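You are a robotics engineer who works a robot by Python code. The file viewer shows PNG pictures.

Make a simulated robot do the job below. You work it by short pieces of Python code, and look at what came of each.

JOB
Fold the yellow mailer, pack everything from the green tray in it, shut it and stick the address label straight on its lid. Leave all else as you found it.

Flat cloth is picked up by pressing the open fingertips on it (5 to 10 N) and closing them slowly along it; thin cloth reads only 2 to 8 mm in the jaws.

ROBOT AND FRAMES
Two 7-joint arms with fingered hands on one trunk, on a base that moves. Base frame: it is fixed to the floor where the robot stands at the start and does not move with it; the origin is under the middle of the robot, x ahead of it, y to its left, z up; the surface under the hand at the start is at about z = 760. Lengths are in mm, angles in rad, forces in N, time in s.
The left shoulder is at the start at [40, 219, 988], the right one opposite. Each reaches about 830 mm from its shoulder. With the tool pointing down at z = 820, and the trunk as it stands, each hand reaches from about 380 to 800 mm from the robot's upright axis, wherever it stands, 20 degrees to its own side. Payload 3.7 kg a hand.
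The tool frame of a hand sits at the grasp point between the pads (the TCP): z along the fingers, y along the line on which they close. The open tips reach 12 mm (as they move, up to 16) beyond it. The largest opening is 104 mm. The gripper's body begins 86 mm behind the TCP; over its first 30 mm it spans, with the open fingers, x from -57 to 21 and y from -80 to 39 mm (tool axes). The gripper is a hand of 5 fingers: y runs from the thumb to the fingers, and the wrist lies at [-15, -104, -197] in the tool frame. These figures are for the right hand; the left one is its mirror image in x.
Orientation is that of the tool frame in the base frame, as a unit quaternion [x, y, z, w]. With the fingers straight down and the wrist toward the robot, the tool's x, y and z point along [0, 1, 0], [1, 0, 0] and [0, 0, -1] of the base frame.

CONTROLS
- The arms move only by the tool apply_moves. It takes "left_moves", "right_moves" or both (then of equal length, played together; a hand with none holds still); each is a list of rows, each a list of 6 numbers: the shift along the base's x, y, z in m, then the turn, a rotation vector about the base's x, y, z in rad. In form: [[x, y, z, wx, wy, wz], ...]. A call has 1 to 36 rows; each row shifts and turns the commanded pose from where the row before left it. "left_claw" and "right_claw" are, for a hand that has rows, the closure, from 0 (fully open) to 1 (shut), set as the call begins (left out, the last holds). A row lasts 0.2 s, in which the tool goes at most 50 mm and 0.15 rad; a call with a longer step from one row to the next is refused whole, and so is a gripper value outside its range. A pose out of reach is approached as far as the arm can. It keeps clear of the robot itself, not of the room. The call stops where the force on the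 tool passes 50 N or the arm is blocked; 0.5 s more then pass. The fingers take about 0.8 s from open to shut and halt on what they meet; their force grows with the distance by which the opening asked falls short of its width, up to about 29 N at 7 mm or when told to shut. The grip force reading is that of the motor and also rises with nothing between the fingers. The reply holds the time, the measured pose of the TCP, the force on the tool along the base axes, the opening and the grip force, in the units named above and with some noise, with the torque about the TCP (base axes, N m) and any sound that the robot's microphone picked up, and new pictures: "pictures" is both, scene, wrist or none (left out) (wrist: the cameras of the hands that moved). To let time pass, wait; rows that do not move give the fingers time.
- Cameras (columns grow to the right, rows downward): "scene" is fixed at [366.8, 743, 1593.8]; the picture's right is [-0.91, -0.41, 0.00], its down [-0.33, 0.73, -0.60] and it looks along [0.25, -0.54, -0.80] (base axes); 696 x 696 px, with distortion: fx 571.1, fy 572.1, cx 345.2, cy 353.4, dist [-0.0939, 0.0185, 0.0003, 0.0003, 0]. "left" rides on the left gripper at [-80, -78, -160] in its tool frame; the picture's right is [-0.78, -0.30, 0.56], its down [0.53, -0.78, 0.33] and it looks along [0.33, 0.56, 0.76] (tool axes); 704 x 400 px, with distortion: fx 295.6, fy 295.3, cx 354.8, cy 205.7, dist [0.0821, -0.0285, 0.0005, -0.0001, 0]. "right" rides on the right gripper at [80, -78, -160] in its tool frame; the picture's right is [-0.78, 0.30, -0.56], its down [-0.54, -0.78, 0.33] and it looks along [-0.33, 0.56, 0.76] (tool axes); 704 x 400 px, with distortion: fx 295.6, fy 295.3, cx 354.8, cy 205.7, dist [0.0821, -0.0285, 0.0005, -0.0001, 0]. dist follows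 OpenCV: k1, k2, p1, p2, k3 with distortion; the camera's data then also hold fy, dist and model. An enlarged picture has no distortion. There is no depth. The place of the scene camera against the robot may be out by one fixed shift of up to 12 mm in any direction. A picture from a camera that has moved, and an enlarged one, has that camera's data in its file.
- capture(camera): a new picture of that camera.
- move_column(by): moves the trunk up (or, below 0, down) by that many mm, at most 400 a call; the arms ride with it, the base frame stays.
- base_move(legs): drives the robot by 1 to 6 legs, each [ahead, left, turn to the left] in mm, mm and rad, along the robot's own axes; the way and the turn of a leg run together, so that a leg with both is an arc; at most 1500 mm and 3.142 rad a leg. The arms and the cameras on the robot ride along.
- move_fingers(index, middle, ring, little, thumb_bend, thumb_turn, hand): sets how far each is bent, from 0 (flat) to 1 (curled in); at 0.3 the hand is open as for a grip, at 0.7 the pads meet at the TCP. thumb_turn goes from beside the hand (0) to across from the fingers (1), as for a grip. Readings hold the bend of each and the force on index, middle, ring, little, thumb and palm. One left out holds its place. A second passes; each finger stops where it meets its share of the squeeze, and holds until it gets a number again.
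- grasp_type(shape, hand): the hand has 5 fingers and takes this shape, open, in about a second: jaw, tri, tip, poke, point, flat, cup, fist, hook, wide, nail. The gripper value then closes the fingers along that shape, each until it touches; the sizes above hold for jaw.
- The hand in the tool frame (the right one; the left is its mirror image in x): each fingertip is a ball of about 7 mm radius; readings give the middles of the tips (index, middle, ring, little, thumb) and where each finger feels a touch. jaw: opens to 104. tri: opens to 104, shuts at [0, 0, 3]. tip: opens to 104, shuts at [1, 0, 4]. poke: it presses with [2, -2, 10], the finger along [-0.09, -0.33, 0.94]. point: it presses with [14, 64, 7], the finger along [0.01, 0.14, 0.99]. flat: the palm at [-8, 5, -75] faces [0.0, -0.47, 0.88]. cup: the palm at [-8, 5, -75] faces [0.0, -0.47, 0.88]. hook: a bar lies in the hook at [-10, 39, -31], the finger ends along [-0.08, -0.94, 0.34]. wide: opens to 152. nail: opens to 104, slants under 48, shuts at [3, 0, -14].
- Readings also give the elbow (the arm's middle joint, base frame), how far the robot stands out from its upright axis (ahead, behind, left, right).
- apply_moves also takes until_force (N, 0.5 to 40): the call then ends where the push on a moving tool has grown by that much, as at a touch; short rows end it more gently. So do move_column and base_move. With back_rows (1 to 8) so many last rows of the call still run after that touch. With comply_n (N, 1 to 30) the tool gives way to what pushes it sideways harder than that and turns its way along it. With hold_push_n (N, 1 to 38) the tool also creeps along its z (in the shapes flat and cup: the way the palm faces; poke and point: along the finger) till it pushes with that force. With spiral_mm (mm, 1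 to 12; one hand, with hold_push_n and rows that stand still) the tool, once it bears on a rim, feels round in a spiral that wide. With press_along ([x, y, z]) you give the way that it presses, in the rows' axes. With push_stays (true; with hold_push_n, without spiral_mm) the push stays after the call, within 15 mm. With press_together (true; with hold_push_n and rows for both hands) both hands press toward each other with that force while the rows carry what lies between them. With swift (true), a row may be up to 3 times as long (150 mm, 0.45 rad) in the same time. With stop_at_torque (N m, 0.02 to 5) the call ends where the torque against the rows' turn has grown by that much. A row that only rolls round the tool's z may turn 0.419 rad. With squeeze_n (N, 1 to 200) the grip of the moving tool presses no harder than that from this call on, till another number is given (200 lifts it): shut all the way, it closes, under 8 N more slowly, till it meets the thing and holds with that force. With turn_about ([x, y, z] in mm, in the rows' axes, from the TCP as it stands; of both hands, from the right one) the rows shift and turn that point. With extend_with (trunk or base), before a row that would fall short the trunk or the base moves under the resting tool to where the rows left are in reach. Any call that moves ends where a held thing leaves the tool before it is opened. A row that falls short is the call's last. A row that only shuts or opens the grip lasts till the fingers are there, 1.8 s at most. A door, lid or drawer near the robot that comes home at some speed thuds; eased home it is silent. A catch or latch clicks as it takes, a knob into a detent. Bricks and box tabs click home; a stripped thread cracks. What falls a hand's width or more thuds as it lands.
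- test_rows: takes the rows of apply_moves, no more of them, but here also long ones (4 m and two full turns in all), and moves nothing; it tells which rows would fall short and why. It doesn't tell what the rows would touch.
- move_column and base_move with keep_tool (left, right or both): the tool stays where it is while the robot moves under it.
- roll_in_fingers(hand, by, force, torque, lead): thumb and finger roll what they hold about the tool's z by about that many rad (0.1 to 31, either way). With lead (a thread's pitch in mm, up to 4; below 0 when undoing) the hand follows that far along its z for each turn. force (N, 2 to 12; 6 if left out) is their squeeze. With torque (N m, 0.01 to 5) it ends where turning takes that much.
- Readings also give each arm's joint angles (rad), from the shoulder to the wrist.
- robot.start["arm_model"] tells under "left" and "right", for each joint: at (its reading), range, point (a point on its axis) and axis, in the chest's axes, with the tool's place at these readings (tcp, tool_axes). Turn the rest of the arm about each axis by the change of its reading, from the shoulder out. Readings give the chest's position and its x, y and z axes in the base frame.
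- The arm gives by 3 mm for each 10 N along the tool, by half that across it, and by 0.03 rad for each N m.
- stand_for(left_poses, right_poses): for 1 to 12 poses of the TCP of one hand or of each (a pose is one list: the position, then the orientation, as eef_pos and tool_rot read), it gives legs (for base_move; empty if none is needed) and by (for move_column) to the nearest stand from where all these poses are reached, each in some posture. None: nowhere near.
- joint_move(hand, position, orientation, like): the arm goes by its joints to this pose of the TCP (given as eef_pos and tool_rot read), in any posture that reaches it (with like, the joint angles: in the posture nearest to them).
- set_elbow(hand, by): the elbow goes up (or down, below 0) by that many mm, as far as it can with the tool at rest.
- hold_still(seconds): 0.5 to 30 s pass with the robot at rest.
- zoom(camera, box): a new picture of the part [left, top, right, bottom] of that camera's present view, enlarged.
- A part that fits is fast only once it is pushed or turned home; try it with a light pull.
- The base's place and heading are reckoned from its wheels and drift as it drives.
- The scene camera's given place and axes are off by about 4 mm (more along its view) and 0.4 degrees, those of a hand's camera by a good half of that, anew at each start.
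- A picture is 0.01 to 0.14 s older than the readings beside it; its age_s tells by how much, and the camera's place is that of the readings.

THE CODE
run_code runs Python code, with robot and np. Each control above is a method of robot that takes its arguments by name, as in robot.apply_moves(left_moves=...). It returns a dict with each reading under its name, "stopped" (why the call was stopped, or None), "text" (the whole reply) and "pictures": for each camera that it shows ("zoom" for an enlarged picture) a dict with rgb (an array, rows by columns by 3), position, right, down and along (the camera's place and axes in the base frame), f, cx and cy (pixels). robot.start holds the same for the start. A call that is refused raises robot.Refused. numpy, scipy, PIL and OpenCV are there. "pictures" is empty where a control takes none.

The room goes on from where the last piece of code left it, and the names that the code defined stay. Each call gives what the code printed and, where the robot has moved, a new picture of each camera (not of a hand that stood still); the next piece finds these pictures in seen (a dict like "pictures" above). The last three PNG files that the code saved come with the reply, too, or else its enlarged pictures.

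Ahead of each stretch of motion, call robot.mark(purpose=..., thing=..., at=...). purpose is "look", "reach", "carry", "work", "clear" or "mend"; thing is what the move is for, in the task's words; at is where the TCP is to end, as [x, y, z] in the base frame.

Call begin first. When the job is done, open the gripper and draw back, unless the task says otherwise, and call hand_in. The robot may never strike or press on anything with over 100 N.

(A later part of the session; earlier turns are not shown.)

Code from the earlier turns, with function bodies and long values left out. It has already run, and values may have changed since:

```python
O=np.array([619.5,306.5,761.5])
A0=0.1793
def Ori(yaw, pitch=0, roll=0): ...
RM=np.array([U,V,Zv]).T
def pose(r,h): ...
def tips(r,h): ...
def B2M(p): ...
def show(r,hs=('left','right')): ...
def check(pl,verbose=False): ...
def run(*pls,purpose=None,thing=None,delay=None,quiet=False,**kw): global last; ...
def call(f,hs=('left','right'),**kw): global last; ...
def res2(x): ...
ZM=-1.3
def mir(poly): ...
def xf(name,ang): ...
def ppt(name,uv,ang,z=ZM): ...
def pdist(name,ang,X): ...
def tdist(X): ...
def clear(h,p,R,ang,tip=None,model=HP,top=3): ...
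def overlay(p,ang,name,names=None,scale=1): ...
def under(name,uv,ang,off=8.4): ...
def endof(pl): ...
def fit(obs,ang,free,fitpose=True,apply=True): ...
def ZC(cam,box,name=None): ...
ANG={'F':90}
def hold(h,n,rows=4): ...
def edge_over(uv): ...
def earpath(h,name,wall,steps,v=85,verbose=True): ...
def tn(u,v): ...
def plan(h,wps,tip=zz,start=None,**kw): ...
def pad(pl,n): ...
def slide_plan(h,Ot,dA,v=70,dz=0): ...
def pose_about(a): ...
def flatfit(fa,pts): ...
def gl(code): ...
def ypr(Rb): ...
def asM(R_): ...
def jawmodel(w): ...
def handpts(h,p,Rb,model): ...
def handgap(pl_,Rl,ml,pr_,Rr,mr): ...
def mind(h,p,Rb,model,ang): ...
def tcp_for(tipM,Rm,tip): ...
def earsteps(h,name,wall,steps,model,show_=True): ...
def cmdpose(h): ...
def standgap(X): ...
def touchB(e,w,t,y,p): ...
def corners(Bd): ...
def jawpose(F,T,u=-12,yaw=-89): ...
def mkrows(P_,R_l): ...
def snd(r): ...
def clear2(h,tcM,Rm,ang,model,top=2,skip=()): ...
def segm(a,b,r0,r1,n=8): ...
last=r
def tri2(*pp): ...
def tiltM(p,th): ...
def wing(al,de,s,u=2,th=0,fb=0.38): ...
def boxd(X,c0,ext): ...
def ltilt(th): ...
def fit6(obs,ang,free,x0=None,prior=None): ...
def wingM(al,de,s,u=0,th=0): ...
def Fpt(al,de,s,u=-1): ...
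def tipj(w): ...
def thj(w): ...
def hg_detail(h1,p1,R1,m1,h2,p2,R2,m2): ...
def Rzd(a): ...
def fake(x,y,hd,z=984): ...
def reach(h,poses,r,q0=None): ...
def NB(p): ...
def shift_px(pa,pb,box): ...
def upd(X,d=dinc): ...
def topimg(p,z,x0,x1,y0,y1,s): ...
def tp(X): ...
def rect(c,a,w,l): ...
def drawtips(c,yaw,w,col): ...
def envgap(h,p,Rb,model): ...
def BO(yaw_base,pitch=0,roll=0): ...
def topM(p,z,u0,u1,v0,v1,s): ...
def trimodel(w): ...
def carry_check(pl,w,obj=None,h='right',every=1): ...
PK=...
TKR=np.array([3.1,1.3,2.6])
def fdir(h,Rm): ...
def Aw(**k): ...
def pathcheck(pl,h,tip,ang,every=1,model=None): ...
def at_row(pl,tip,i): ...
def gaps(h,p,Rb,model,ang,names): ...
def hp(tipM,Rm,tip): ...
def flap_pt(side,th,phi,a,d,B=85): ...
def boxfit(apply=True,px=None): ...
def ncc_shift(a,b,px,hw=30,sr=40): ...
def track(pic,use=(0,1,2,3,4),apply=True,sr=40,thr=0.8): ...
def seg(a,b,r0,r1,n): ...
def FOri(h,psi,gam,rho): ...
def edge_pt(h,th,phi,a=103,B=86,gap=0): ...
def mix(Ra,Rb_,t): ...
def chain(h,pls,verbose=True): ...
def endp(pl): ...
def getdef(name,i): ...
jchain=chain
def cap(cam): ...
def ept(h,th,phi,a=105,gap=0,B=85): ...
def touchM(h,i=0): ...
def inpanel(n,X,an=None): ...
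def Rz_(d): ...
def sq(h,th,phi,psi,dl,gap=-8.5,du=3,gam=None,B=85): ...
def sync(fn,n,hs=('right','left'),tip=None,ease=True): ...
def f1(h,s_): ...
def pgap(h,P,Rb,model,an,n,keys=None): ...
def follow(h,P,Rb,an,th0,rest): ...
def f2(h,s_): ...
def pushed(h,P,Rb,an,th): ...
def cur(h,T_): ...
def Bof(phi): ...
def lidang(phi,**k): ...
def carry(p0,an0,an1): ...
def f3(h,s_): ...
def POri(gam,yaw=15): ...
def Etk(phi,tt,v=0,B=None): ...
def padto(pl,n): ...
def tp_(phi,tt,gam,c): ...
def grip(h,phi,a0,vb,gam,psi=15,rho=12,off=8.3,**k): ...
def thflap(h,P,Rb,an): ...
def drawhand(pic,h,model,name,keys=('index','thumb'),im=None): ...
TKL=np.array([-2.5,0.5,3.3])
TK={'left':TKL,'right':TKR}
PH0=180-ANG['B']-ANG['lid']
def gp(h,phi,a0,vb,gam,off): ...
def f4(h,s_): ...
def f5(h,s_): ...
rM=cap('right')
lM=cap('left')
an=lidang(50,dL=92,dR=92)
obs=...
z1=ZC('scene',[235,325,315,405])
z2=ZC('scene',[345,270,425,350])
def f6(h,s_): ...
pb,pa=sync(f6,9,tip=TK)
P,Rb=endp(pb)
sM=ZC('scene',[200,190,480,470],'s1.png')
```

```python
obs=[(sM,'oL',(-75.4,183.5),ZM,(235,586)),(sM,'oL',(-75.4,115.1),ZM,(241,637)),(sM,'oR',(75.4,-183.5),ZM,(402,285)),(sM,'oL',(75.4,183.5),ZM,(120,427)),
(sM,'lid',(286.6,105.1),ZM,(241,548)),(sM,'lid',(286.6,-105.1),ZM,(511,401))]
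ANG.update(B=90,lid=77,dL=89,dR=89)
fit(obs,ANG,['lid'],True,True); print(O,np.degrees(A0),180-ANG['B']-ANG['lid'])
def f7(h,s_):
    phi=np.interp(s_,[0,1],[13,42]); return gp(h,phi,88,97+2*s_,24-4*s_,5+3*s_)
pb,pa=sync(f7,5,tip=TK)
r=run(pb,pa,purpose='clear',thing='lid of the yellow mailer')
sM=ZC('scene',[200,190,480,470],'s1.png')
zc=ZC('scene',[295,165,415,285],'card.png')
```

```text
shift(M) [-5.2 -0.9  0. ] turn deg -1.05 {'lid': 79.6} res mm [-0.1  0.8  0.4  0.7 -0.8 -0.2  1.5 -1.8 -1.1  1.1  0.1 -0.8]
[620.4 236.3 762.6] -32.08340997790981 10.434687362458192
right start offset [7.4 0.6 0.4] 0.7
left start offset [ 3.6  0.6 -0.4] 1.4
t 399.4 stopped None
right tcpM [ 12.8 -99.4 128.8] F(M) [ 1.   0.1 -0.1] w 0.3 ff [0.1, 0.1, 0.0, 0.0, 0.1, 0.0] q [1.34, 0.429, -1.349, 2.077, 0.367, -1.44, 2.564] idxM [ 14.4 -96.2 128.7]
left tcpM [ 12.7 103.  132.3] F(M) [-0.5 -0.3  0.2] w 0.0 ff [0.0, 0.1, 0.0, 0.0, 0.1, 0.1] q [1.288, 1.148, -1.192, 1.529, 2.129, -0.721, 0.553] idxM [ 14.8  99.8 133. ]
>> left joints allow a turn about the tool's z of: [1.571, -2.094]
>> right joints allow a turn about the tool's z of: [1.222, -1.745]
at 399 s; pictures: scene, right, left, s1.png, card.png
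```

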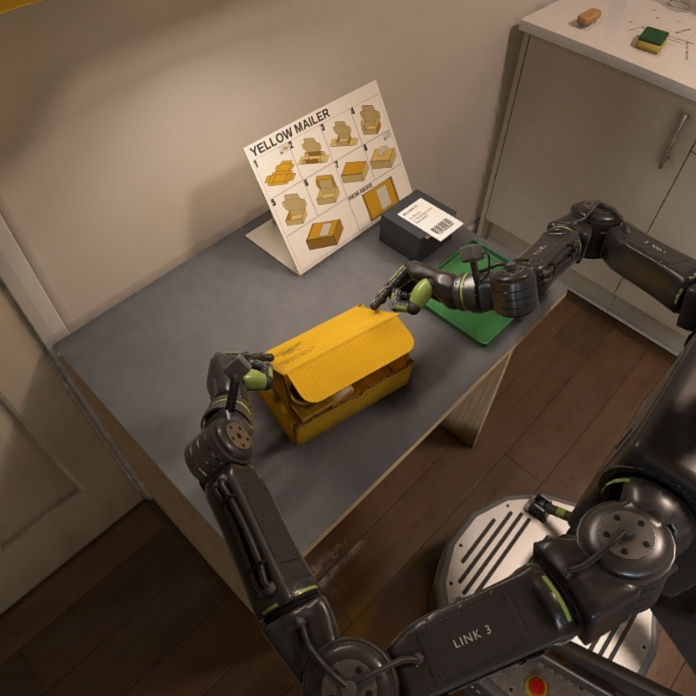

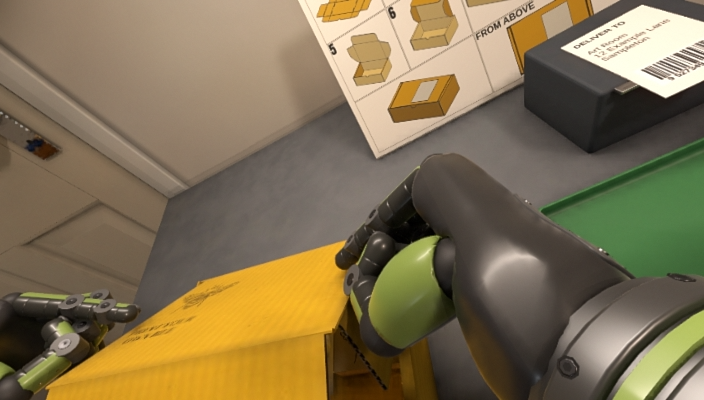

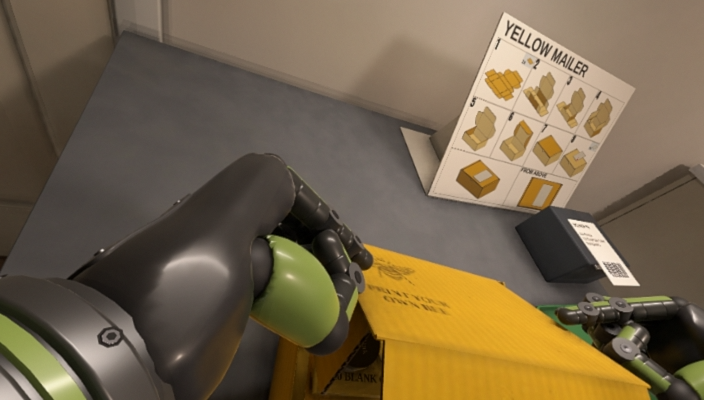

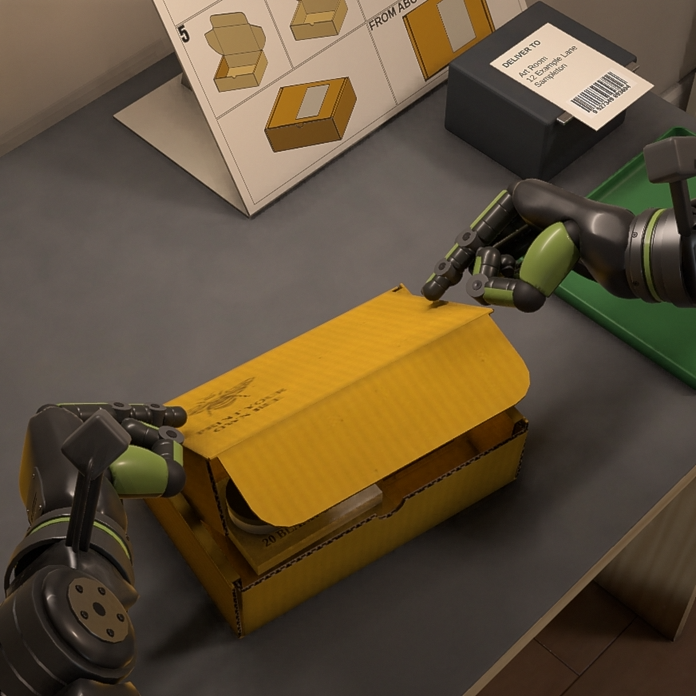

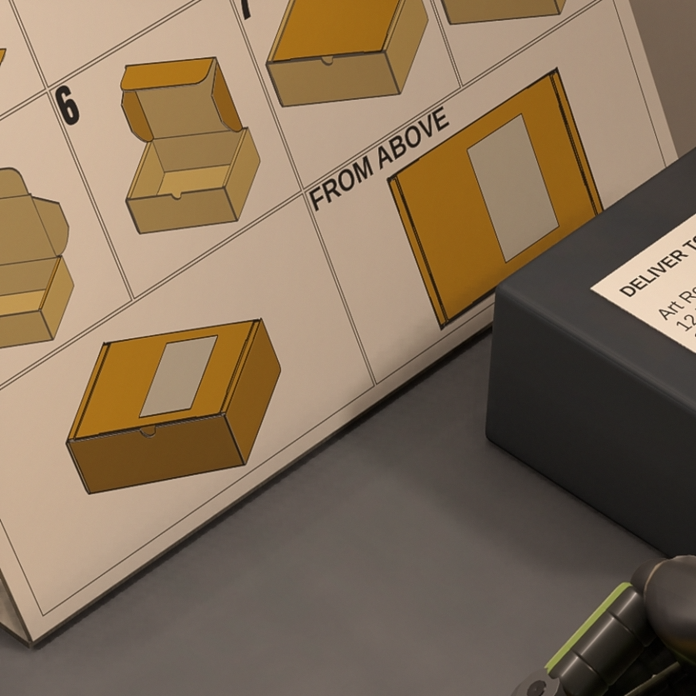

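```python
rM=cap('right'); lM=cap('left')
obs=[(sM,'oL',(-75.4,183.5),ZM,(235,586)),(sM,'oL',(-75.4,115.1),ZM,(241,637)),(sM,'oR',(75.4,-183.5),ZM,(402,285)),(sM,'oR',(-75.4,-183.5),ZM,(527,424)),(sM,'oR',(-75.4,-115.1),ZM,(518,478)),
(sM,'lid',(286.6,105.1),ZM,(211,459)),(sM,'lid',(286.6,-105.1),ZM,(492,310)),(lM,'lid',(286.6,105.1),ZM,(375,339)),(rM,'lid',(286.6,-105.1),ZM,(334,331)),(sM,'tuck',(350,78),ZM,(295,526))]
ANG.update(B=88,lid=55,tuck=48)
fit(obs,ANG,['lid','tuck','B'],True,True); print(O,np.degrees(A0),180-ANG['B']-ANG['lid'])
overlay(sM,ANG,'ov.png',names=['lid','tuck','dR','dL','B','F','oL','oR'])
z1=ZC('scene',[300,330,380,410]); overlay(z1,ANG,'o1.png',names=['tuck','F'])
```

```text
shift(M) [ 0.3 -0.6  0. ] turn deg -0.05 {'lid': 50.1, 'tuck': 74.2, 'B': 91.0} res mm [ 0.2  0.3  0.6  0.2 -0.3 -0.6 -0.1 -0.6 -0.4  0.6 -1.8 -0.6  1.2 -0.6  1.4 -1.4  0.5 -0.1  0.2  3.4]
[620.3 235.7 762.6] -32.13080339919968 38.91301737977559
at 399 s; pictures: ov.png, o1.png
```

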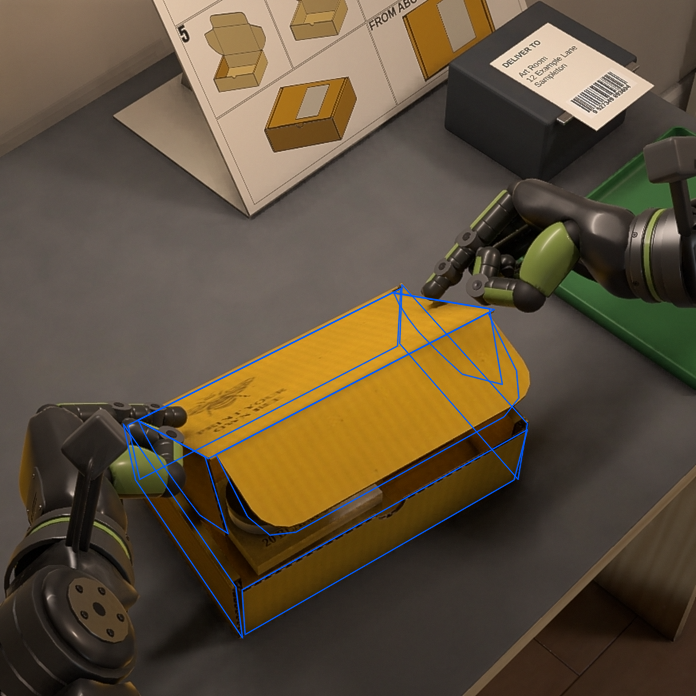

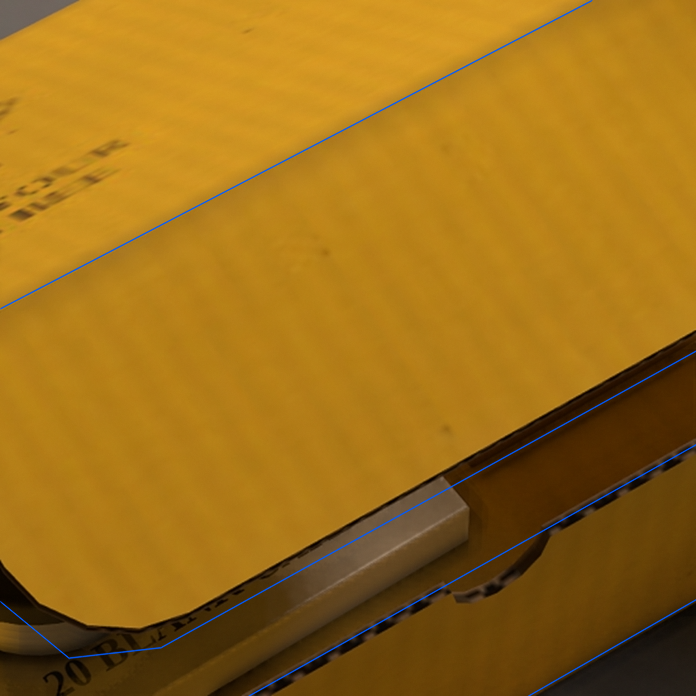

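```python
ANG.update(B=88,tuck=49); fit(obs[5:9],ANG,['lid'],False,True); PH1=180-ANG['B']-ANG['lid']; print(PH1)
overlay(z1,ANG,'o1.png',names=['tuck','F','lid'])
RBk=FOri('left',36,18,35); pBk=np.array([87,96,55.]); Pp,Rp=hp(pBk,RBk,TKL); print('backstop',mind('left',Pp,Rp,PK,ANG),envgap('left',Pp,Rp,PK)[:9],fdir('left',RBk).round(2))
VP=74
def tk_pt(phi,tt,r_,B=87,off=7.3):
    an=Aw(B=B,lid=180-B-phi,tuck=tt); return under('tuck',(286.6+r_,VP),an,off),an
TP=[(PH1,49,44,52),(35,65,42.5,56),(32,82,41,60),(31,100,39,62),(24,101,38,62),(18,97,37,62)]
for yaw,roll in ((30,0),(40,0),(35,-20),(35,20)):
    print(yaw,roll,fdir('right',Ori(yaw,62,roll)).round(2)); pls=[]; st=cmdpose('right')
    for phi,tt,r_,pt in TP:
        p,an=tk_pt(phi,tt,r_); P,Rb=hp(p,Ori(yaw,pt,roll),TKR); pls.append(plan('right',[(B2M(P),RM.T@Rb,50)],start=st)); st=endp(pls[-1])
        if roll==0 and yaw==30: print(' ',p.round(1),'tip of tuck',ppt('tuck',(350,0),an)[0].round(0),mind('right',P,Rb,PK,an),envgap('right',P,Rb,PK)[:9],hg_detail('right',P,Rb,PK,'left',Pp,Rp,PK)[0])
    jchain('right',[pls[0],pls[3],pls[5]])
```

```text
shift(M) [0. 0. 0.] turn deg 0.0 {'lid': 54.7} res mm [-2.1  0.6  0.3  0.9 -0.3 -1.6  2.1 -0.1]
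37.263234611738405
backstop thumb/oL -0 thumb/bL -0 index/B 3 table 47  [-0.4 -0.6 -0.7]
30 0 [ 0.6  0.3 -0.7]
  [-81.5  74.  152.2] tip of tuck [-99.   0. 141.] index/tuck -1 index/lid 36 index/dL 49 table 132 125.5
  [-80.8  74.  134.4] tip of tuck [-95.   0. 118.] index/tuck -1 index/lid 35 index/dL 43 table 99  132.9
  [-76.5  74.  116.4] tip of tuck [-85.   0.  95.] index/tuck -1 curl/lid 31 index/dL 36 table 65  124.5
  [-66.6  74.  107.1] tip of tuck [-69.   0.  82.] index/tuck -1 curl/lid 20 index/dL 29 table 48  114.4
  [-69.6  74.   89.9] tip of tuck [-68.   0.  64.] index/tuck -1 curl/lid 15 index/F 17 table 31  115.1
  [-73.6  74.   76.3] tip of tuck [-71.   0.  49.] index/tuck -1 index/F 3 curl/lid 13 table 17  118.7
right q [ 1.3 -0.3 -1.5  1.6 -0.3 -1.6  1.4] worst [0.1 1. ] err 0.0 elbow [344.  44. 904.]
right q [ 1.1 -0.2 -1.6  1.6 -0.6 -1.5  1.5] worst [0.2 1. ] err 0.0 elbow [322.  37. 847.]
right q [ 0.9 -0.2 -1.5  1.5 -0.8 -1.4  1.4] worst [0.2 1. ] err 0.0 elbow [299.  45. 809.]
40 0 [ 0.6  0.4 -0.7]
right q [ 1.3 -0.1 -1.4  1.7 -0.2 -1.4  1.4] worst [0.3 1. ] err 0.0 elbow [343.   6. 902.]
right q [ 1.1 -0.1 -1.5  1.6 -0.6 -1.3  1.5] worst [0.3 1. ] err 0.0 elbow [319.  -1. 845.]
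right q [ 1.  -0.1 -1.5  1.6 -0.7 -1.2  1.5] worst [0.3 1. ] err 0.0 elbow [300.   6. 812.]
35 -20 [ 0.8  0.1 -0.7]
right q [ 1.4 -0.2 -1.6  1.6 -0.1 -1.5  1.2] worst [0.2 1. ] err 0.0 elbow [353.  34. 946.]
right q [ 1.2 -0.2 -1.6  1.6 -0.5 -1.4  1.2] worst [0.2 1. ] err 0.0 elbow [337.  15. 883.]
right q [ 1.1 -0.2 -1.6  1.6 -0.6 -1.3  1.2] worst [0.2 1. ] err 0.0 elbow [317.  21. 838.]
35 20 [ 0.5  0.5 -0.7]
right q [ 1.1 -0.2 -1.4  1.7 -0.4 -1.4  1.6] worst [0.2 1. ] err 0.0 elbow [327.  23. 858.]
right q [ 0.9 -0.2 -1.4  1.6 -0.7 -1.3  1.7] worst [0.2 1. ] err 0.0 elbow [301.  27. 811.]
right q [ 0.8 -0.2 -1.4  1.6 -0.8 -1.3  1.7] worst [0.2 1. ] err 0.0 elbow [280.  35. 784.]
at 399 s; pictures: scene, o1.png
```

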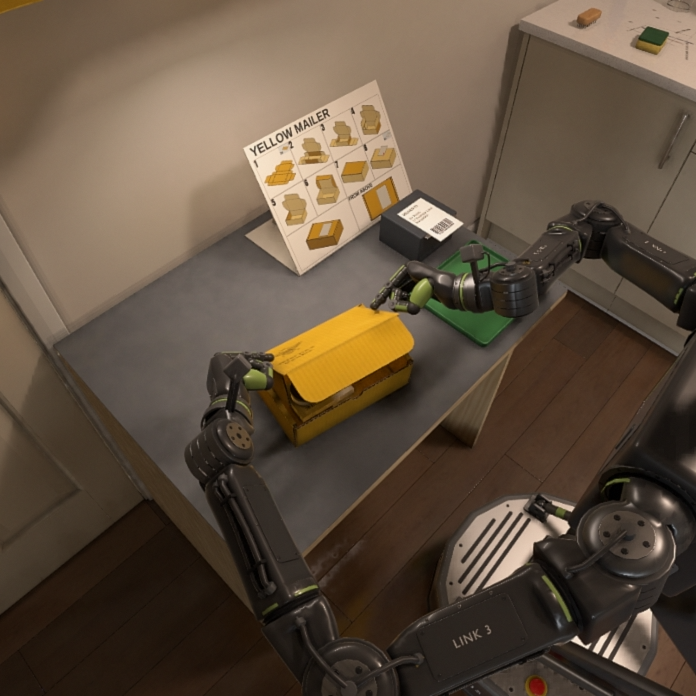

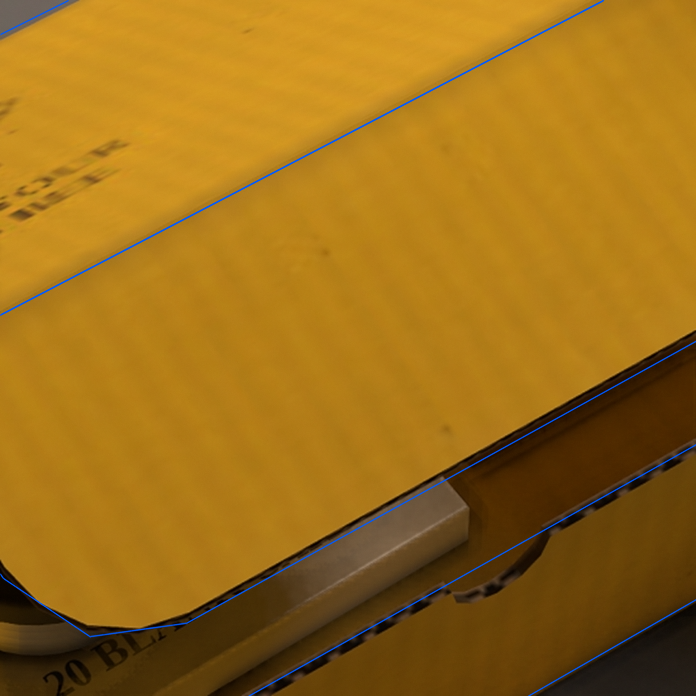

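```python
ANG.update(lid=54); PH1=38
YR,RR_=42,-20
pBk=np.array([85.5,99.5,55.])
r0,Rr0=cur('right',TKR); l0,Rl0=cur('left',TKL)
Rt0=Ori(YR,50,RR_); p_start=tk_pt(PH1,49,44,B=88,off=10.5)[0]
pb=plan('right',[((8,-92,162),mix(Rr0,Rt0,0.2),130),((-40,-25,190),mix(Rr0,Rt0,0.65),190),((-78,58,178),Rt0,150),(p_start,Rt0,70)],tip=TKR,spline=True)
pa=plan('left',[((48,116,122),mix(Rl0,RBk,0.3),110),((88,114,85),mix(Rl0,RBk,0.8),110),((90,103,62),RBk,70),(pBk,RBk,35)],tip=TKL,spline=True)
check(pb); check(pa); pathcheck(pb,'right',TKR,ANG); pathcheck(pa,'left',TKL,ANG)
```

```text
right rows 16 margin 0.23 err 0.0 elbow z 910
every row is in reach
right fingertips at the last pose, as now bent (base frame): [[588.0, 339.0, 921.0], [547.0, 332.0, 952.0], [541.0, 316.0, 959.0], [538.0, 304.0, 966.0], [549.0, 344.0, 943.0]]
left rows 8 margin 0.43 err 0.0 elbow z 916
every row is in reach
left fingertips at the last pose, as now bent (base frame): [[747.0, 274.0, 818.0], [770.0, 315.0, 840.0], [778.0, 329.0, 832.0], [785.0, 340.0, 827.0], [762.0, 303.0, 848.0]]
r [ 15.1 -95.7 130.1] thumb/dR 0 thumb/lid 0 thumb/tuck 11 table 109 tray 117 items 116 disp 178 label 180 stand 265
r [ 13.3 -95.4 141.8] thumb/dR 5 thumb/lid 5 thumb/tuck 11 table 126 tray 135 items 133 disp 185 label 186 stand 273
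r [ 10.8 -94.2 153.6] thumb/lid 10 thumb/dR 11 thumb/tuck 13 table 142 tray 151 items 151 disp 194 label 196 stand 280
r [  7.2 -91.2 163.9] thumb/lid 15 thumb/tuck 16 thumb/dR 17 table 158 tray 166 items 166 disp 207 label 209 stand 288
r [  1.5 -85.  172.6] thumb/lid 20 thumb/tuck 20 thumb/dR 23 table 168 tray 182 items 181 disp 224 label 226 stand 296
r [ -5.6 -76.2 178.9] thumb/lid 24 thumb/tuck 24 thumb/dR 30 table 174 tray 197 items 197 disp 242 label 245 stand 303
r [-13.7 -65.3 183.3] thumb/tuck 28 index/lid 28 thumb/dR 38 table 178 tray 203 items 204 disp 261 label 265 stand 311
r [-22.4 -52.8 186.3] index/lid 26 index/tuck 26 curl/dR 49 table 181 tray 209 items 211 disp 280 label 286 stand 317
r [-31.3 -39.2 188.3] index/tuck 25 index/lid 25 curl/dR 54 table 183 tray 216 items 218 disp 299 label 305 stand 324
r [-39.9 -25.1 190. ] index/tuck 26 index/lid 26 curl/dR 63 table 185 tray 222 items 226 disp 319 label 326 stand 329
r [-50.3  -6.5 191.9] index/tuck 30 index/lid 30 curl/dR 78 table 186 tray 233 items 237 disp 343 label 351 stand 336
r [-59.7  12.3 192.9] index/tuck 33 index/lid 35 curl/dR 95 table 186 tray 242 items 247 disp 368 label 375 stand 341
r [-67.7  30.  191.4] index/tuck 33 index/lid 39 index/dL 84 table 183 tray 250 items 256 disp 389 label 392 stand 344
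r [-74.   46.  186.3] index/tuck 29 index/lid 40 index/dL 72 table 177 tray 254 items 260 disp 405 label 401 stand 345
r [-78.3  59.  177. ] index/tuck 21 index/lid 38 index/dL 62 table 167 tray 254 items 261 disp 412 label 405 stand 342
r [-80.6  67.5 166.8] index/tuck 11 index/lid 37 index/dL 55 table 157 tray 253 items 261 disp 414 label 408 stand 337
r [-82.2  74.  157.4] index/tuck 2 index/lid 37 index/dL 50 table 147 tray 252 items 260 disp 416 label 410 stand 333
l [ 13.3  99.4 131.2] index/lid 5 thumb/dL 5 thumb/tuck 16 
l [ 27.5 107.2 128.5] index/lid 11 index/dL 11 thumb/tuck 30 
l [ 46.8 115.6 122.5] index/dL 21 index/lid 21 index/bL 48 
l [ 65.3 119.3 111.8] index/dL 25 index/lid 25 index/oL 38 
l [ 80.9 117.8  96.6] index/dL 22 index/lid 22 index/oL 23 
l [ 89.4 112.6  81.7] index/B 13 index/oL 13 index/lid 14 
l [ 91.7 106.7  69.3] index/B 8 index/lid 8 index/eBL 9 
l [ 89.1 102.1  60.3] index/B 5 index/lid 6 thumb/oL 8 
l [85.5 99.5 55. ] index/B 2 thumb/oL 3 thumb/bL 3
at 399 s; pictures: scene
```

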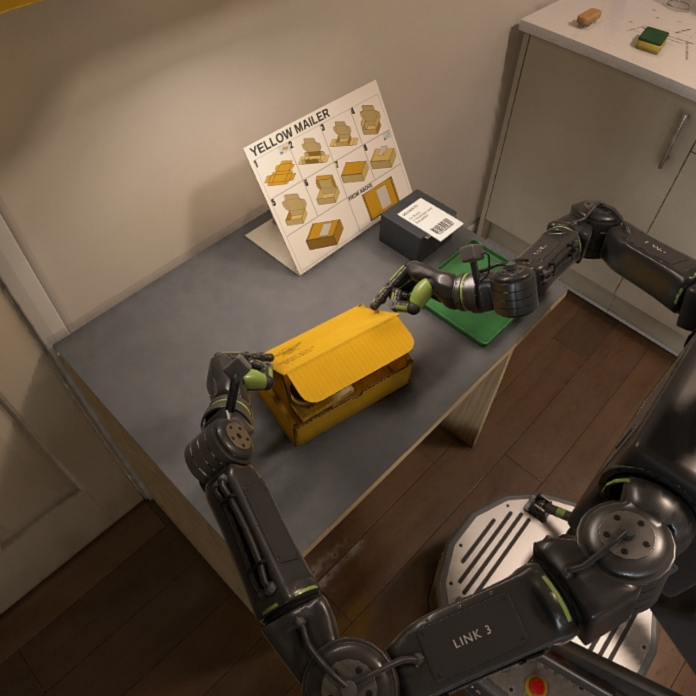

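```python
pb=plan('right',[((11,-98,160),mix(Rr0,Rt0,0.2),130),((-40,-25,188),mix(Rr0,Rt0,0.65),190),((-78,58,177),Rt0,150),(p_start,Rt0,70)],tip=TKR,spline=True)
r=run(pb,pa,purpose='reach',thing='tuck flap of the yellow mailer')
sM=ZC('scene',[200,220,480,500],'s1.png')
```

```text
t 403.1 stopped None
right tcpM [-84.9  65.8 158.9] F(M) [-0.2  0.7 -0.4] w 0.3 ff [0.0, 0.0, 0.0, 0.1, 0.0, 0.0] q [1.656, -0.168, -1.686, 1.738, 0.098, -1.431, 1.361] idxM [-83.6  68.3 156.8]
left tcpM [ 86.1 104.8  55.2] F(M) [-0.1  0.5  0.3] w 0.0 ff [0.2, 0.1, 0.1, 0.0, 0.0, 0.1] q [1.323, 0.586, -1.105, 0.557, 2.276, -1.26, -0.354] idxM [ 86.6 101.   55.4]
>> left joints allow a turn about the tool's z of: [0.175, -1.396]
>> right joints allow a turn about the tool's z of: [0.698, -1.222]
at 403 s; pictures: scene, right, left, s1.png
```

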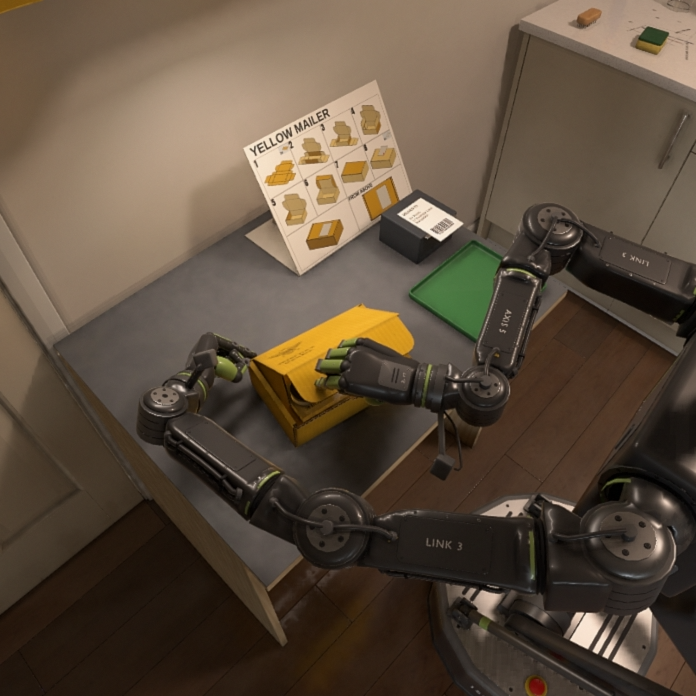

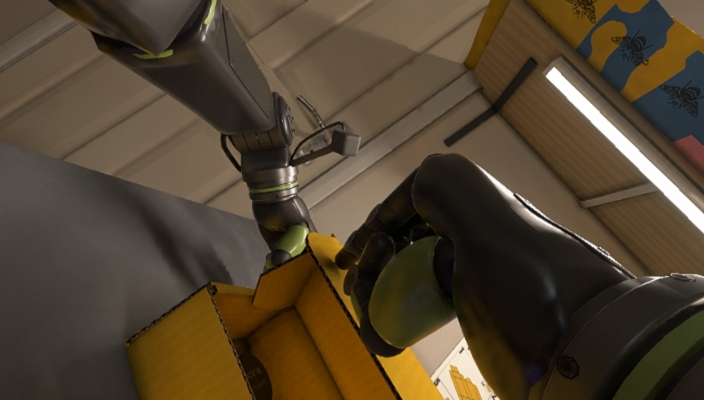

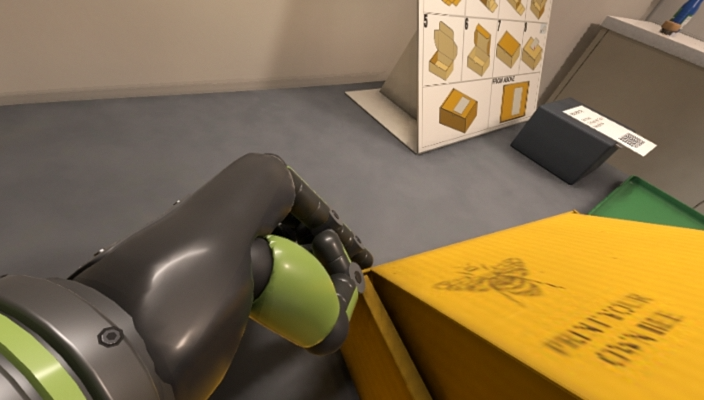

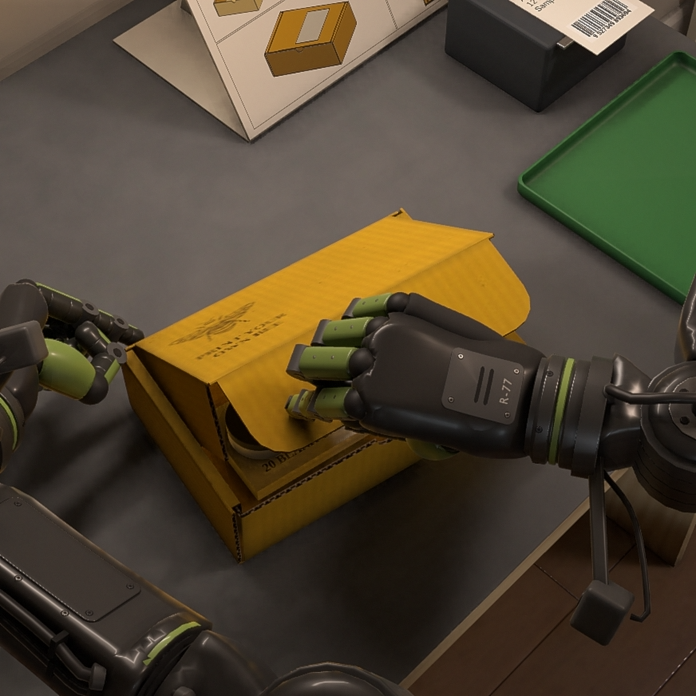

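```python
print(cur('right',TKR)[0], last['left_elbow'])
VP=72
TP=[(35.5,63,43,53),(32.5,82,41.5,57),(31,100,40,60)]
pb=plan('right',[(tk_pt(37.5,50,44,B=88,off=6.8)[0],Rt0,35)]+[(tk_pt(phi,tt,r_,B=86.5,off=6)[0],Ori(YR,pt,RR_),40) for phi,tt,r_,pt in TP],tip=TKR,spline=True)
check(pb)
Pl,Rl=pose(last,'left'); Wl=Pl+Rl@np.array([15,-104,-197.]); El=np.array(last['left_elbow']); Sl=np.array([172,448,987.])
arm=np.vstack([np.linspace(Sl,El,12),np.linspace(El,Wl,12)])
X=handpts('right',*endp(pb),PK); print('gap to left arm axis',(np.linalg.norm(X[:,None,:3]-arm[None],axis=2)-X[:,3:]).min())
r=run(pb,purpose='work',thing='fold the tuck flap in')
show(last,['left']); print(last.get('right_touch'),last.get('left_touch'),last['right_fingertips'][0])
sM=ZC('scene',[200,220,480,500],'s1.png')
```

```text
[-83.7  71.3 158.8] [474.7, 524.7, 929.7]
right rows 8 margin 0.23 err 0.0 elbow z 901
every row is in reach
right fingertips at the last pose, as now bent (base frame): [[604.0, 330.0, 868.0], [559.0, 320.0, 892.0], [553.0, 303.0, 898.0], [549.0, 291.0, 903.0], [562.0, 333.0, 883.0]]
gap to left arm axis 135.23611710563216
t 405.2 stopped None
right tcpM [-68.4  68.  106.9] F(M) [-5.6 -1.5  2.9] w 0.3 ff [4.9, 0.0, 0.0, 0.0, 0.0, 0.0] q [1.323, -0.094, -1.702, 1.696, -0.398, -1.312, 1.33] idxM [-69.3  69.  102.8]
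>> right joints allow a turn about the tool's z of: [0.698, -1.571]
t 405.2 stopped None
left tcpM [ 86.4 105.1  55.5] F(M) [ 2.5 -0.1  0.8] w 0.0 ff [2.8, 0.0, 0.0, 0.0, 0.0, 0.0] q [1.326, 0.583, -1.105, 0.548, 2.276, -1.264, -0.356] idxM [ 90.2 100.3  53.7]
>> right joints allow a turn about the tool's z of: [0.698, -1.571]
[[-2.3, 0.7, 7.9], None, None, None, None] [[-2.9, -2.7, 4.0], None, None, None, None] [2.7, -2.9, 1.8]
at 405 s; pictures: scene, right, s1.png
```

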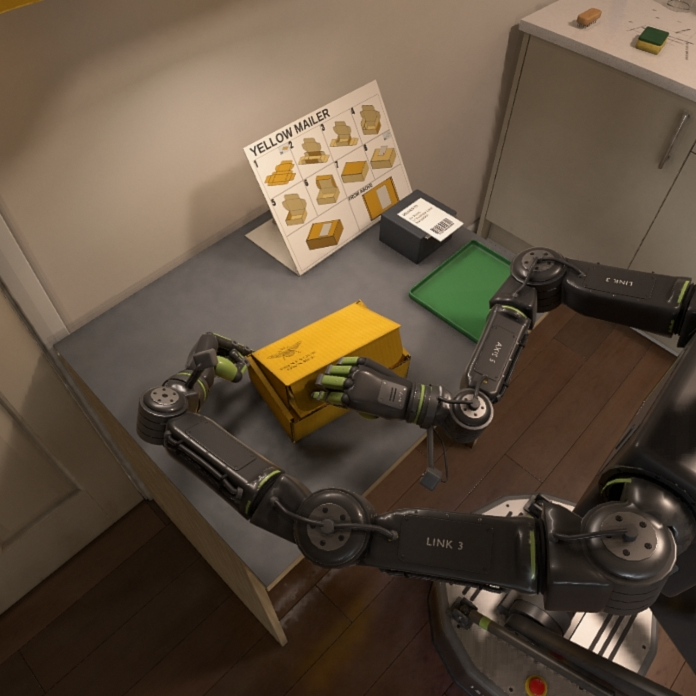

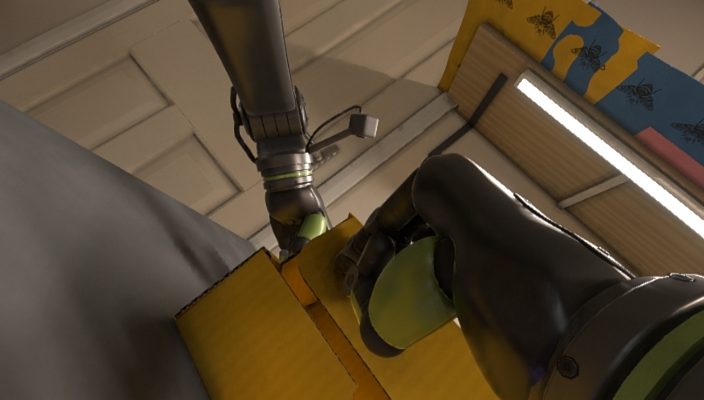

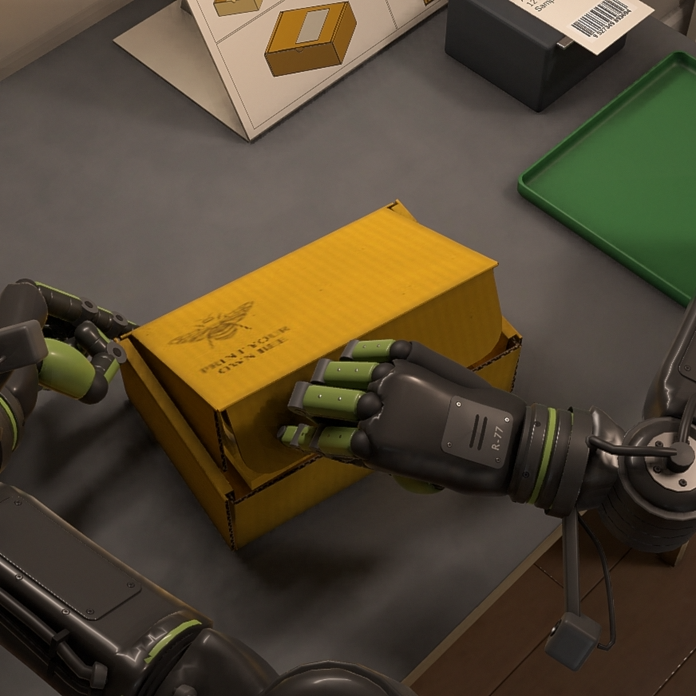

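```python
rM=cap('right'); lM=cap('left')
obs=[(sM,'oL',(-75.4,183.5),ZM,(227,499)),(sM,'oL',(-75.4,115.1),ZM,(233,549)),(sM,'oR',(75.4,-183.5),ZM,(397,201)),(sM,'oR',(-75.4,-183.5),ZM,(521,340)),(sM,'oR',(-75.4,-115.1),ZM,(512,392)),(sM,'oL',(75.4,183.5),ZM,(114,340)),
(sM,'lid',(286.6,105.1),ZM,(216,411)),(sM,'lid',(286.6,-105.1),ZM,(498,264)),(rM,'lid',(286.6,105.1),ZM,(351,213))]
ANG.update(B=88,lid=63,tuck=90)
fit(obs,ANG,['lid','B'],True,True); print(O,np.degrees(A0),180-ANG['B']-ANG['lid'])
X=touchM('right'); q=inpanel('lid',X)-[286.6,0,0]; print(X,'tuck',np.degrees(np.arctan2(q[2],q[0])).round(1),np.hypot(q[0],q[2]).round(0)); ANG['tuck']=np.degrees(np.arctan2(q[2],q[0]))+1.8
print('tip of tuck',ppt('tuck',(350,0),ANG)[0].round(1),'wall top',ppt('F',(-142,0),ANG)[0].round(1))
z1=ZC('scene',[275,370,345,440]); overlay(z1,ANG,'o1.png',names=['tuck','F','lid'])
z2=ZC('scene',[365,310,425,370]); overlay(z2,ANG,'o2.png',names=['tuck','F','lid'])
z3=ZC('right',[200,200,460,400]); overlay(z3,ANG,'o3.png',names=['tuck','F','lid'])
```

```text
shift(M) [ 9.8 -0.8  0. ] turn deg -0.31 {'lid': 61.3, 'B': 91.2} res mm [ 0.1  0.2  0.8  1.1 -0.9 -0.4 -1.1 -0.8 -1.1  2.1  1.9 -1.7  0.1  0.3 -0.2 -0.   0.5  0.3]
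[628.2 229.8 762.6] -32.436126602203224 27.558021782905378
[-71.1  70.7 104.5] tuck 88.5 33.0
tip of tuck [-84.    0.   77.1] wall top [-79.    0.   66.2]
at 405 s; pictures: o1.png, o2.png, o3.png
```

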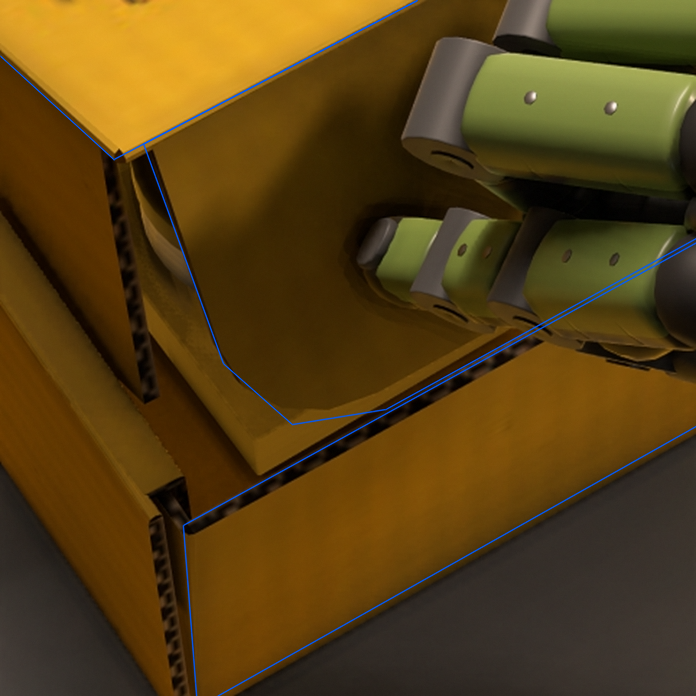

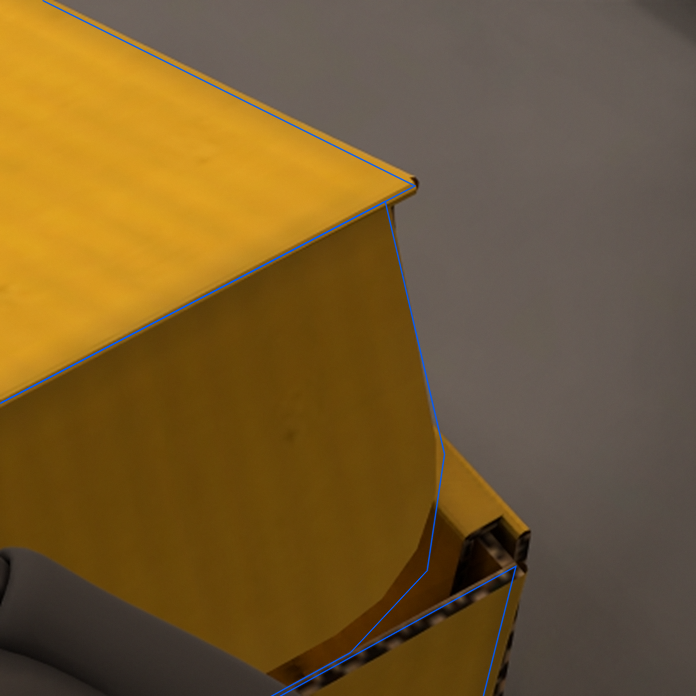

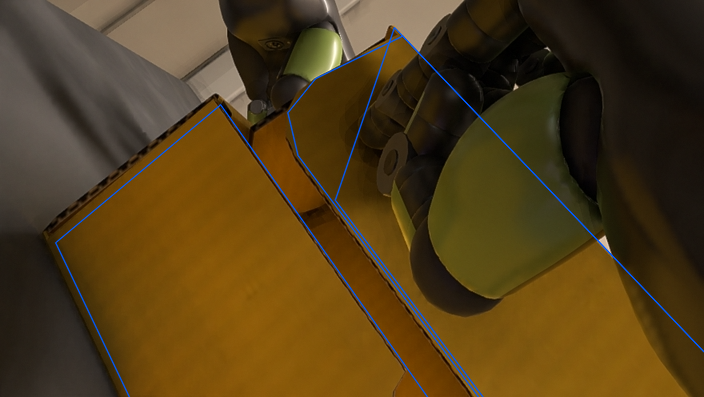

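```python
r0,Rr0=cur('right',TKR); print(r0,B2M(tips(last,'right')[0]))
for phi,tt in ((27.5,93),(27.5,102),(23,101),(18,98)):
    p,an=tk_pt(phi,tt,33,B=90,off=6.5); print(phi,tt,p.round(1),ppt('tuck',(350,0),an)[0].round(1))
pb=plan('right',[(r0+[8,0.5,-2],Rr0,18),(r0+[8.5,0.5,-9],Rr0,22),(r0+[3,0.5,-25],Ori(YR,58,RR_),28)],tip=TKR,spline=True)
check(pb)
r=run(pb,purpose='work',thing='slide the tuck flap in behind the front wall')
show(last,['left']); print(last.get('right_touch'),last['right_fingertips'][0])
sM=ZC('scene',[200,220,480,500],'s1.png')
```

```text
[-75.8  72.6 106.1] [-79.5  69.4 102.8]
27.5 93 [-73.3  72.  106. ] [-80.    0.   75.6]
27.5 102 [-68.8  72.  103.3] [-70.6   0.   72.2]
23 101 [-71.7  72.   92.2] [-71.7   0.   61.1]
18 98 [-75.1  72.   79.9] [-73.9   0.   48.9]
right rows 8 margin 0.3 err 0.0 elbow z 845
every row is in reach
right fingertips at the last pose, as now bent (base frame): [[604.0, 329.0, 841.0], [563.0, 321.0, 868.0], [557.0, 304.0, 875.0], [552.0, 292.0, 881.0], [566.0, 333.0, 860.0]]
t 407.5 stopped None
right tcpM [-73.   68.6  81.7] F(M) [-3.3 -0.1  0.6] w 0.3 ff [2.9, 0.0, 0.0, 0.0, 0.0, 0.0] q [1.18, -0.101, -1.618, 1.651, -0.459, -1.267, 1.215] idxM [-71.7  70.8  79.5]
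>> right joints allow a turn about the tool's z of: [0.698, -1.571]
t 407.5 stopped None
left tcpM [ 75.7 105.8  54.9] F(M) [ 3.8  0.5 -0.8] w 0.0 ff [3.4, 0.1, 0.0, 0.0, 0.0, 0.1] q [1.325, 0.59, -1.105, 0.562, 2.274, -1.258, -0.351] idxM [ 73.1 103.1  55.6]
>> right joints allow a turn about the tool's z of: [0.698, -1.571]
[[-3.6, 2.2, 9.3], None, None, None, None] [1.4, -0.2, 3.0]
at 407 s; pictures: scene, right, s1.png
```

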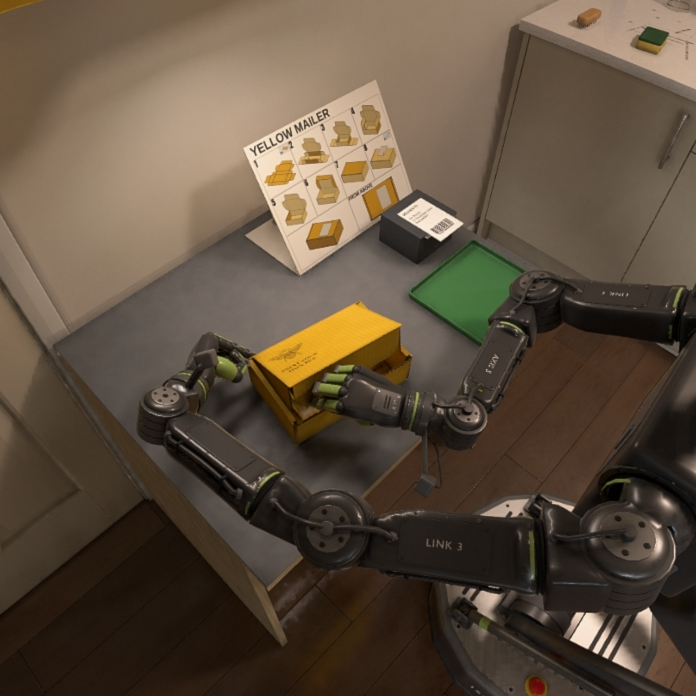

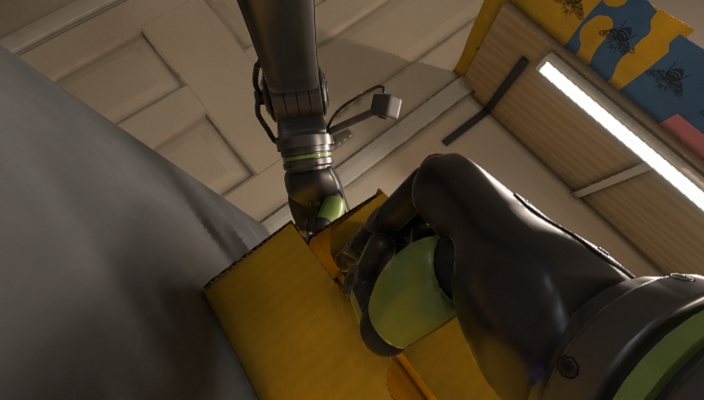

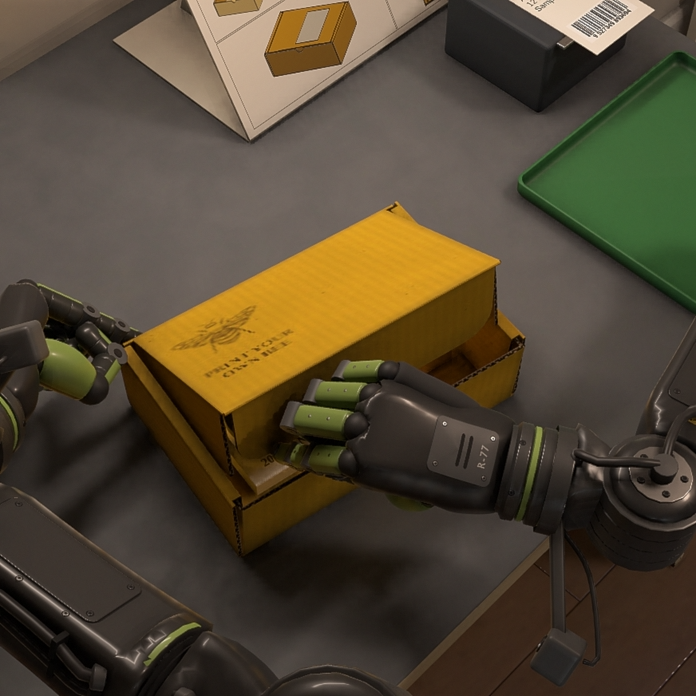

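```python
rM=cap('right'); lM=cap('left')
obs=[(sM,'oL',(-75.4,183.5),ZM,(234,503)),(sM,'oL',(-75.4,115.1),ZM,(241,554)),(sM,'oR',(75.4,-183.5),ZM,(397,203)),(sM,'oR',(-75.4,-183.5),ZM,(524,340)),(sM,'oR',(-75.4,-115.1),ZM,(514,393)),(sM,'oL',(75.4,183.5),ZM,(121,346)),
(sM,'lid',(286.6,105.1),ZM,(224,415)),(sM,'lid',(286.6,-105.1),ZM,(499,262)),(rM,'lid',(286.6,105.1),ZM,(381,189))]
fit(obs,ANG,['lid','B'],True,True); PH2=180-ANG['B']-ANG['lid']; print(O,np.degrees(A0),PH2)
X=touchM('right'); q=inpanel('lid',X)-[286.6,0,0]; print(X,'tuck',np.degrees(np.arctan2(q[2],q[0])).round(1),np.hypot(q[0],q[2]).round(0)); ANG['tuck']=np.degrees(np.arctan2(q[2],q[0]))+2.5
print('tip of tuck',ppt('tuck',(350,0),ANG)[0].round(1),'hinge',ppt('lid',(142.3,0),ANG)[0].round(1))
l0,Rl0=cur('left',TKL); print('left cmd',l0,'tip',B2M(tips(last,'left')[0]),'touch',touchM('left'),last['left_fingertips'][0])
z1=ZC('scene',[275,370,345,440]); overlay(z1,ANG,'o1.png',names=['tuck','F','lid'])
z2=ZC('scene',[215,320,285,390]); overlay(z2,ANG,'o2.png',names=['B','lid','oL'])
z3=ZC('right',[220,180,480,400]); overlay(z3,ANG,'o3.png',names=['tuck','F','lid'])
```

```text
shift(M) [-3.6 -0.9  0. ] turn deg 1.12 {'lid': 61.1, 'B': 90.8} res mm [ 0.8  0.8  0.5  1.  -0.5 -0.8 -0.4 -0.9  0.2  1.2 -0.6 -1.6 -0.8 -0.5  1.2 -0.  -0.6 -0.1]
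[624.6 230.9 762.6] -31.320339488037092 28.108631575561965
[-58.3  73.4  80. ] tuck 113.5 55.0
tip of tuck [-56.2   0.   71.3] hinge [73.4  0.  66.7]
left cmd [81.2 99.7 56. ] tip [ 78.7 102.6  55.6] touch [ 74.  101.5  55.6] [-2.5, -2.3, 1.8]
at 407 s; pictures: scene, o1.png, o2.png, o3.png
```

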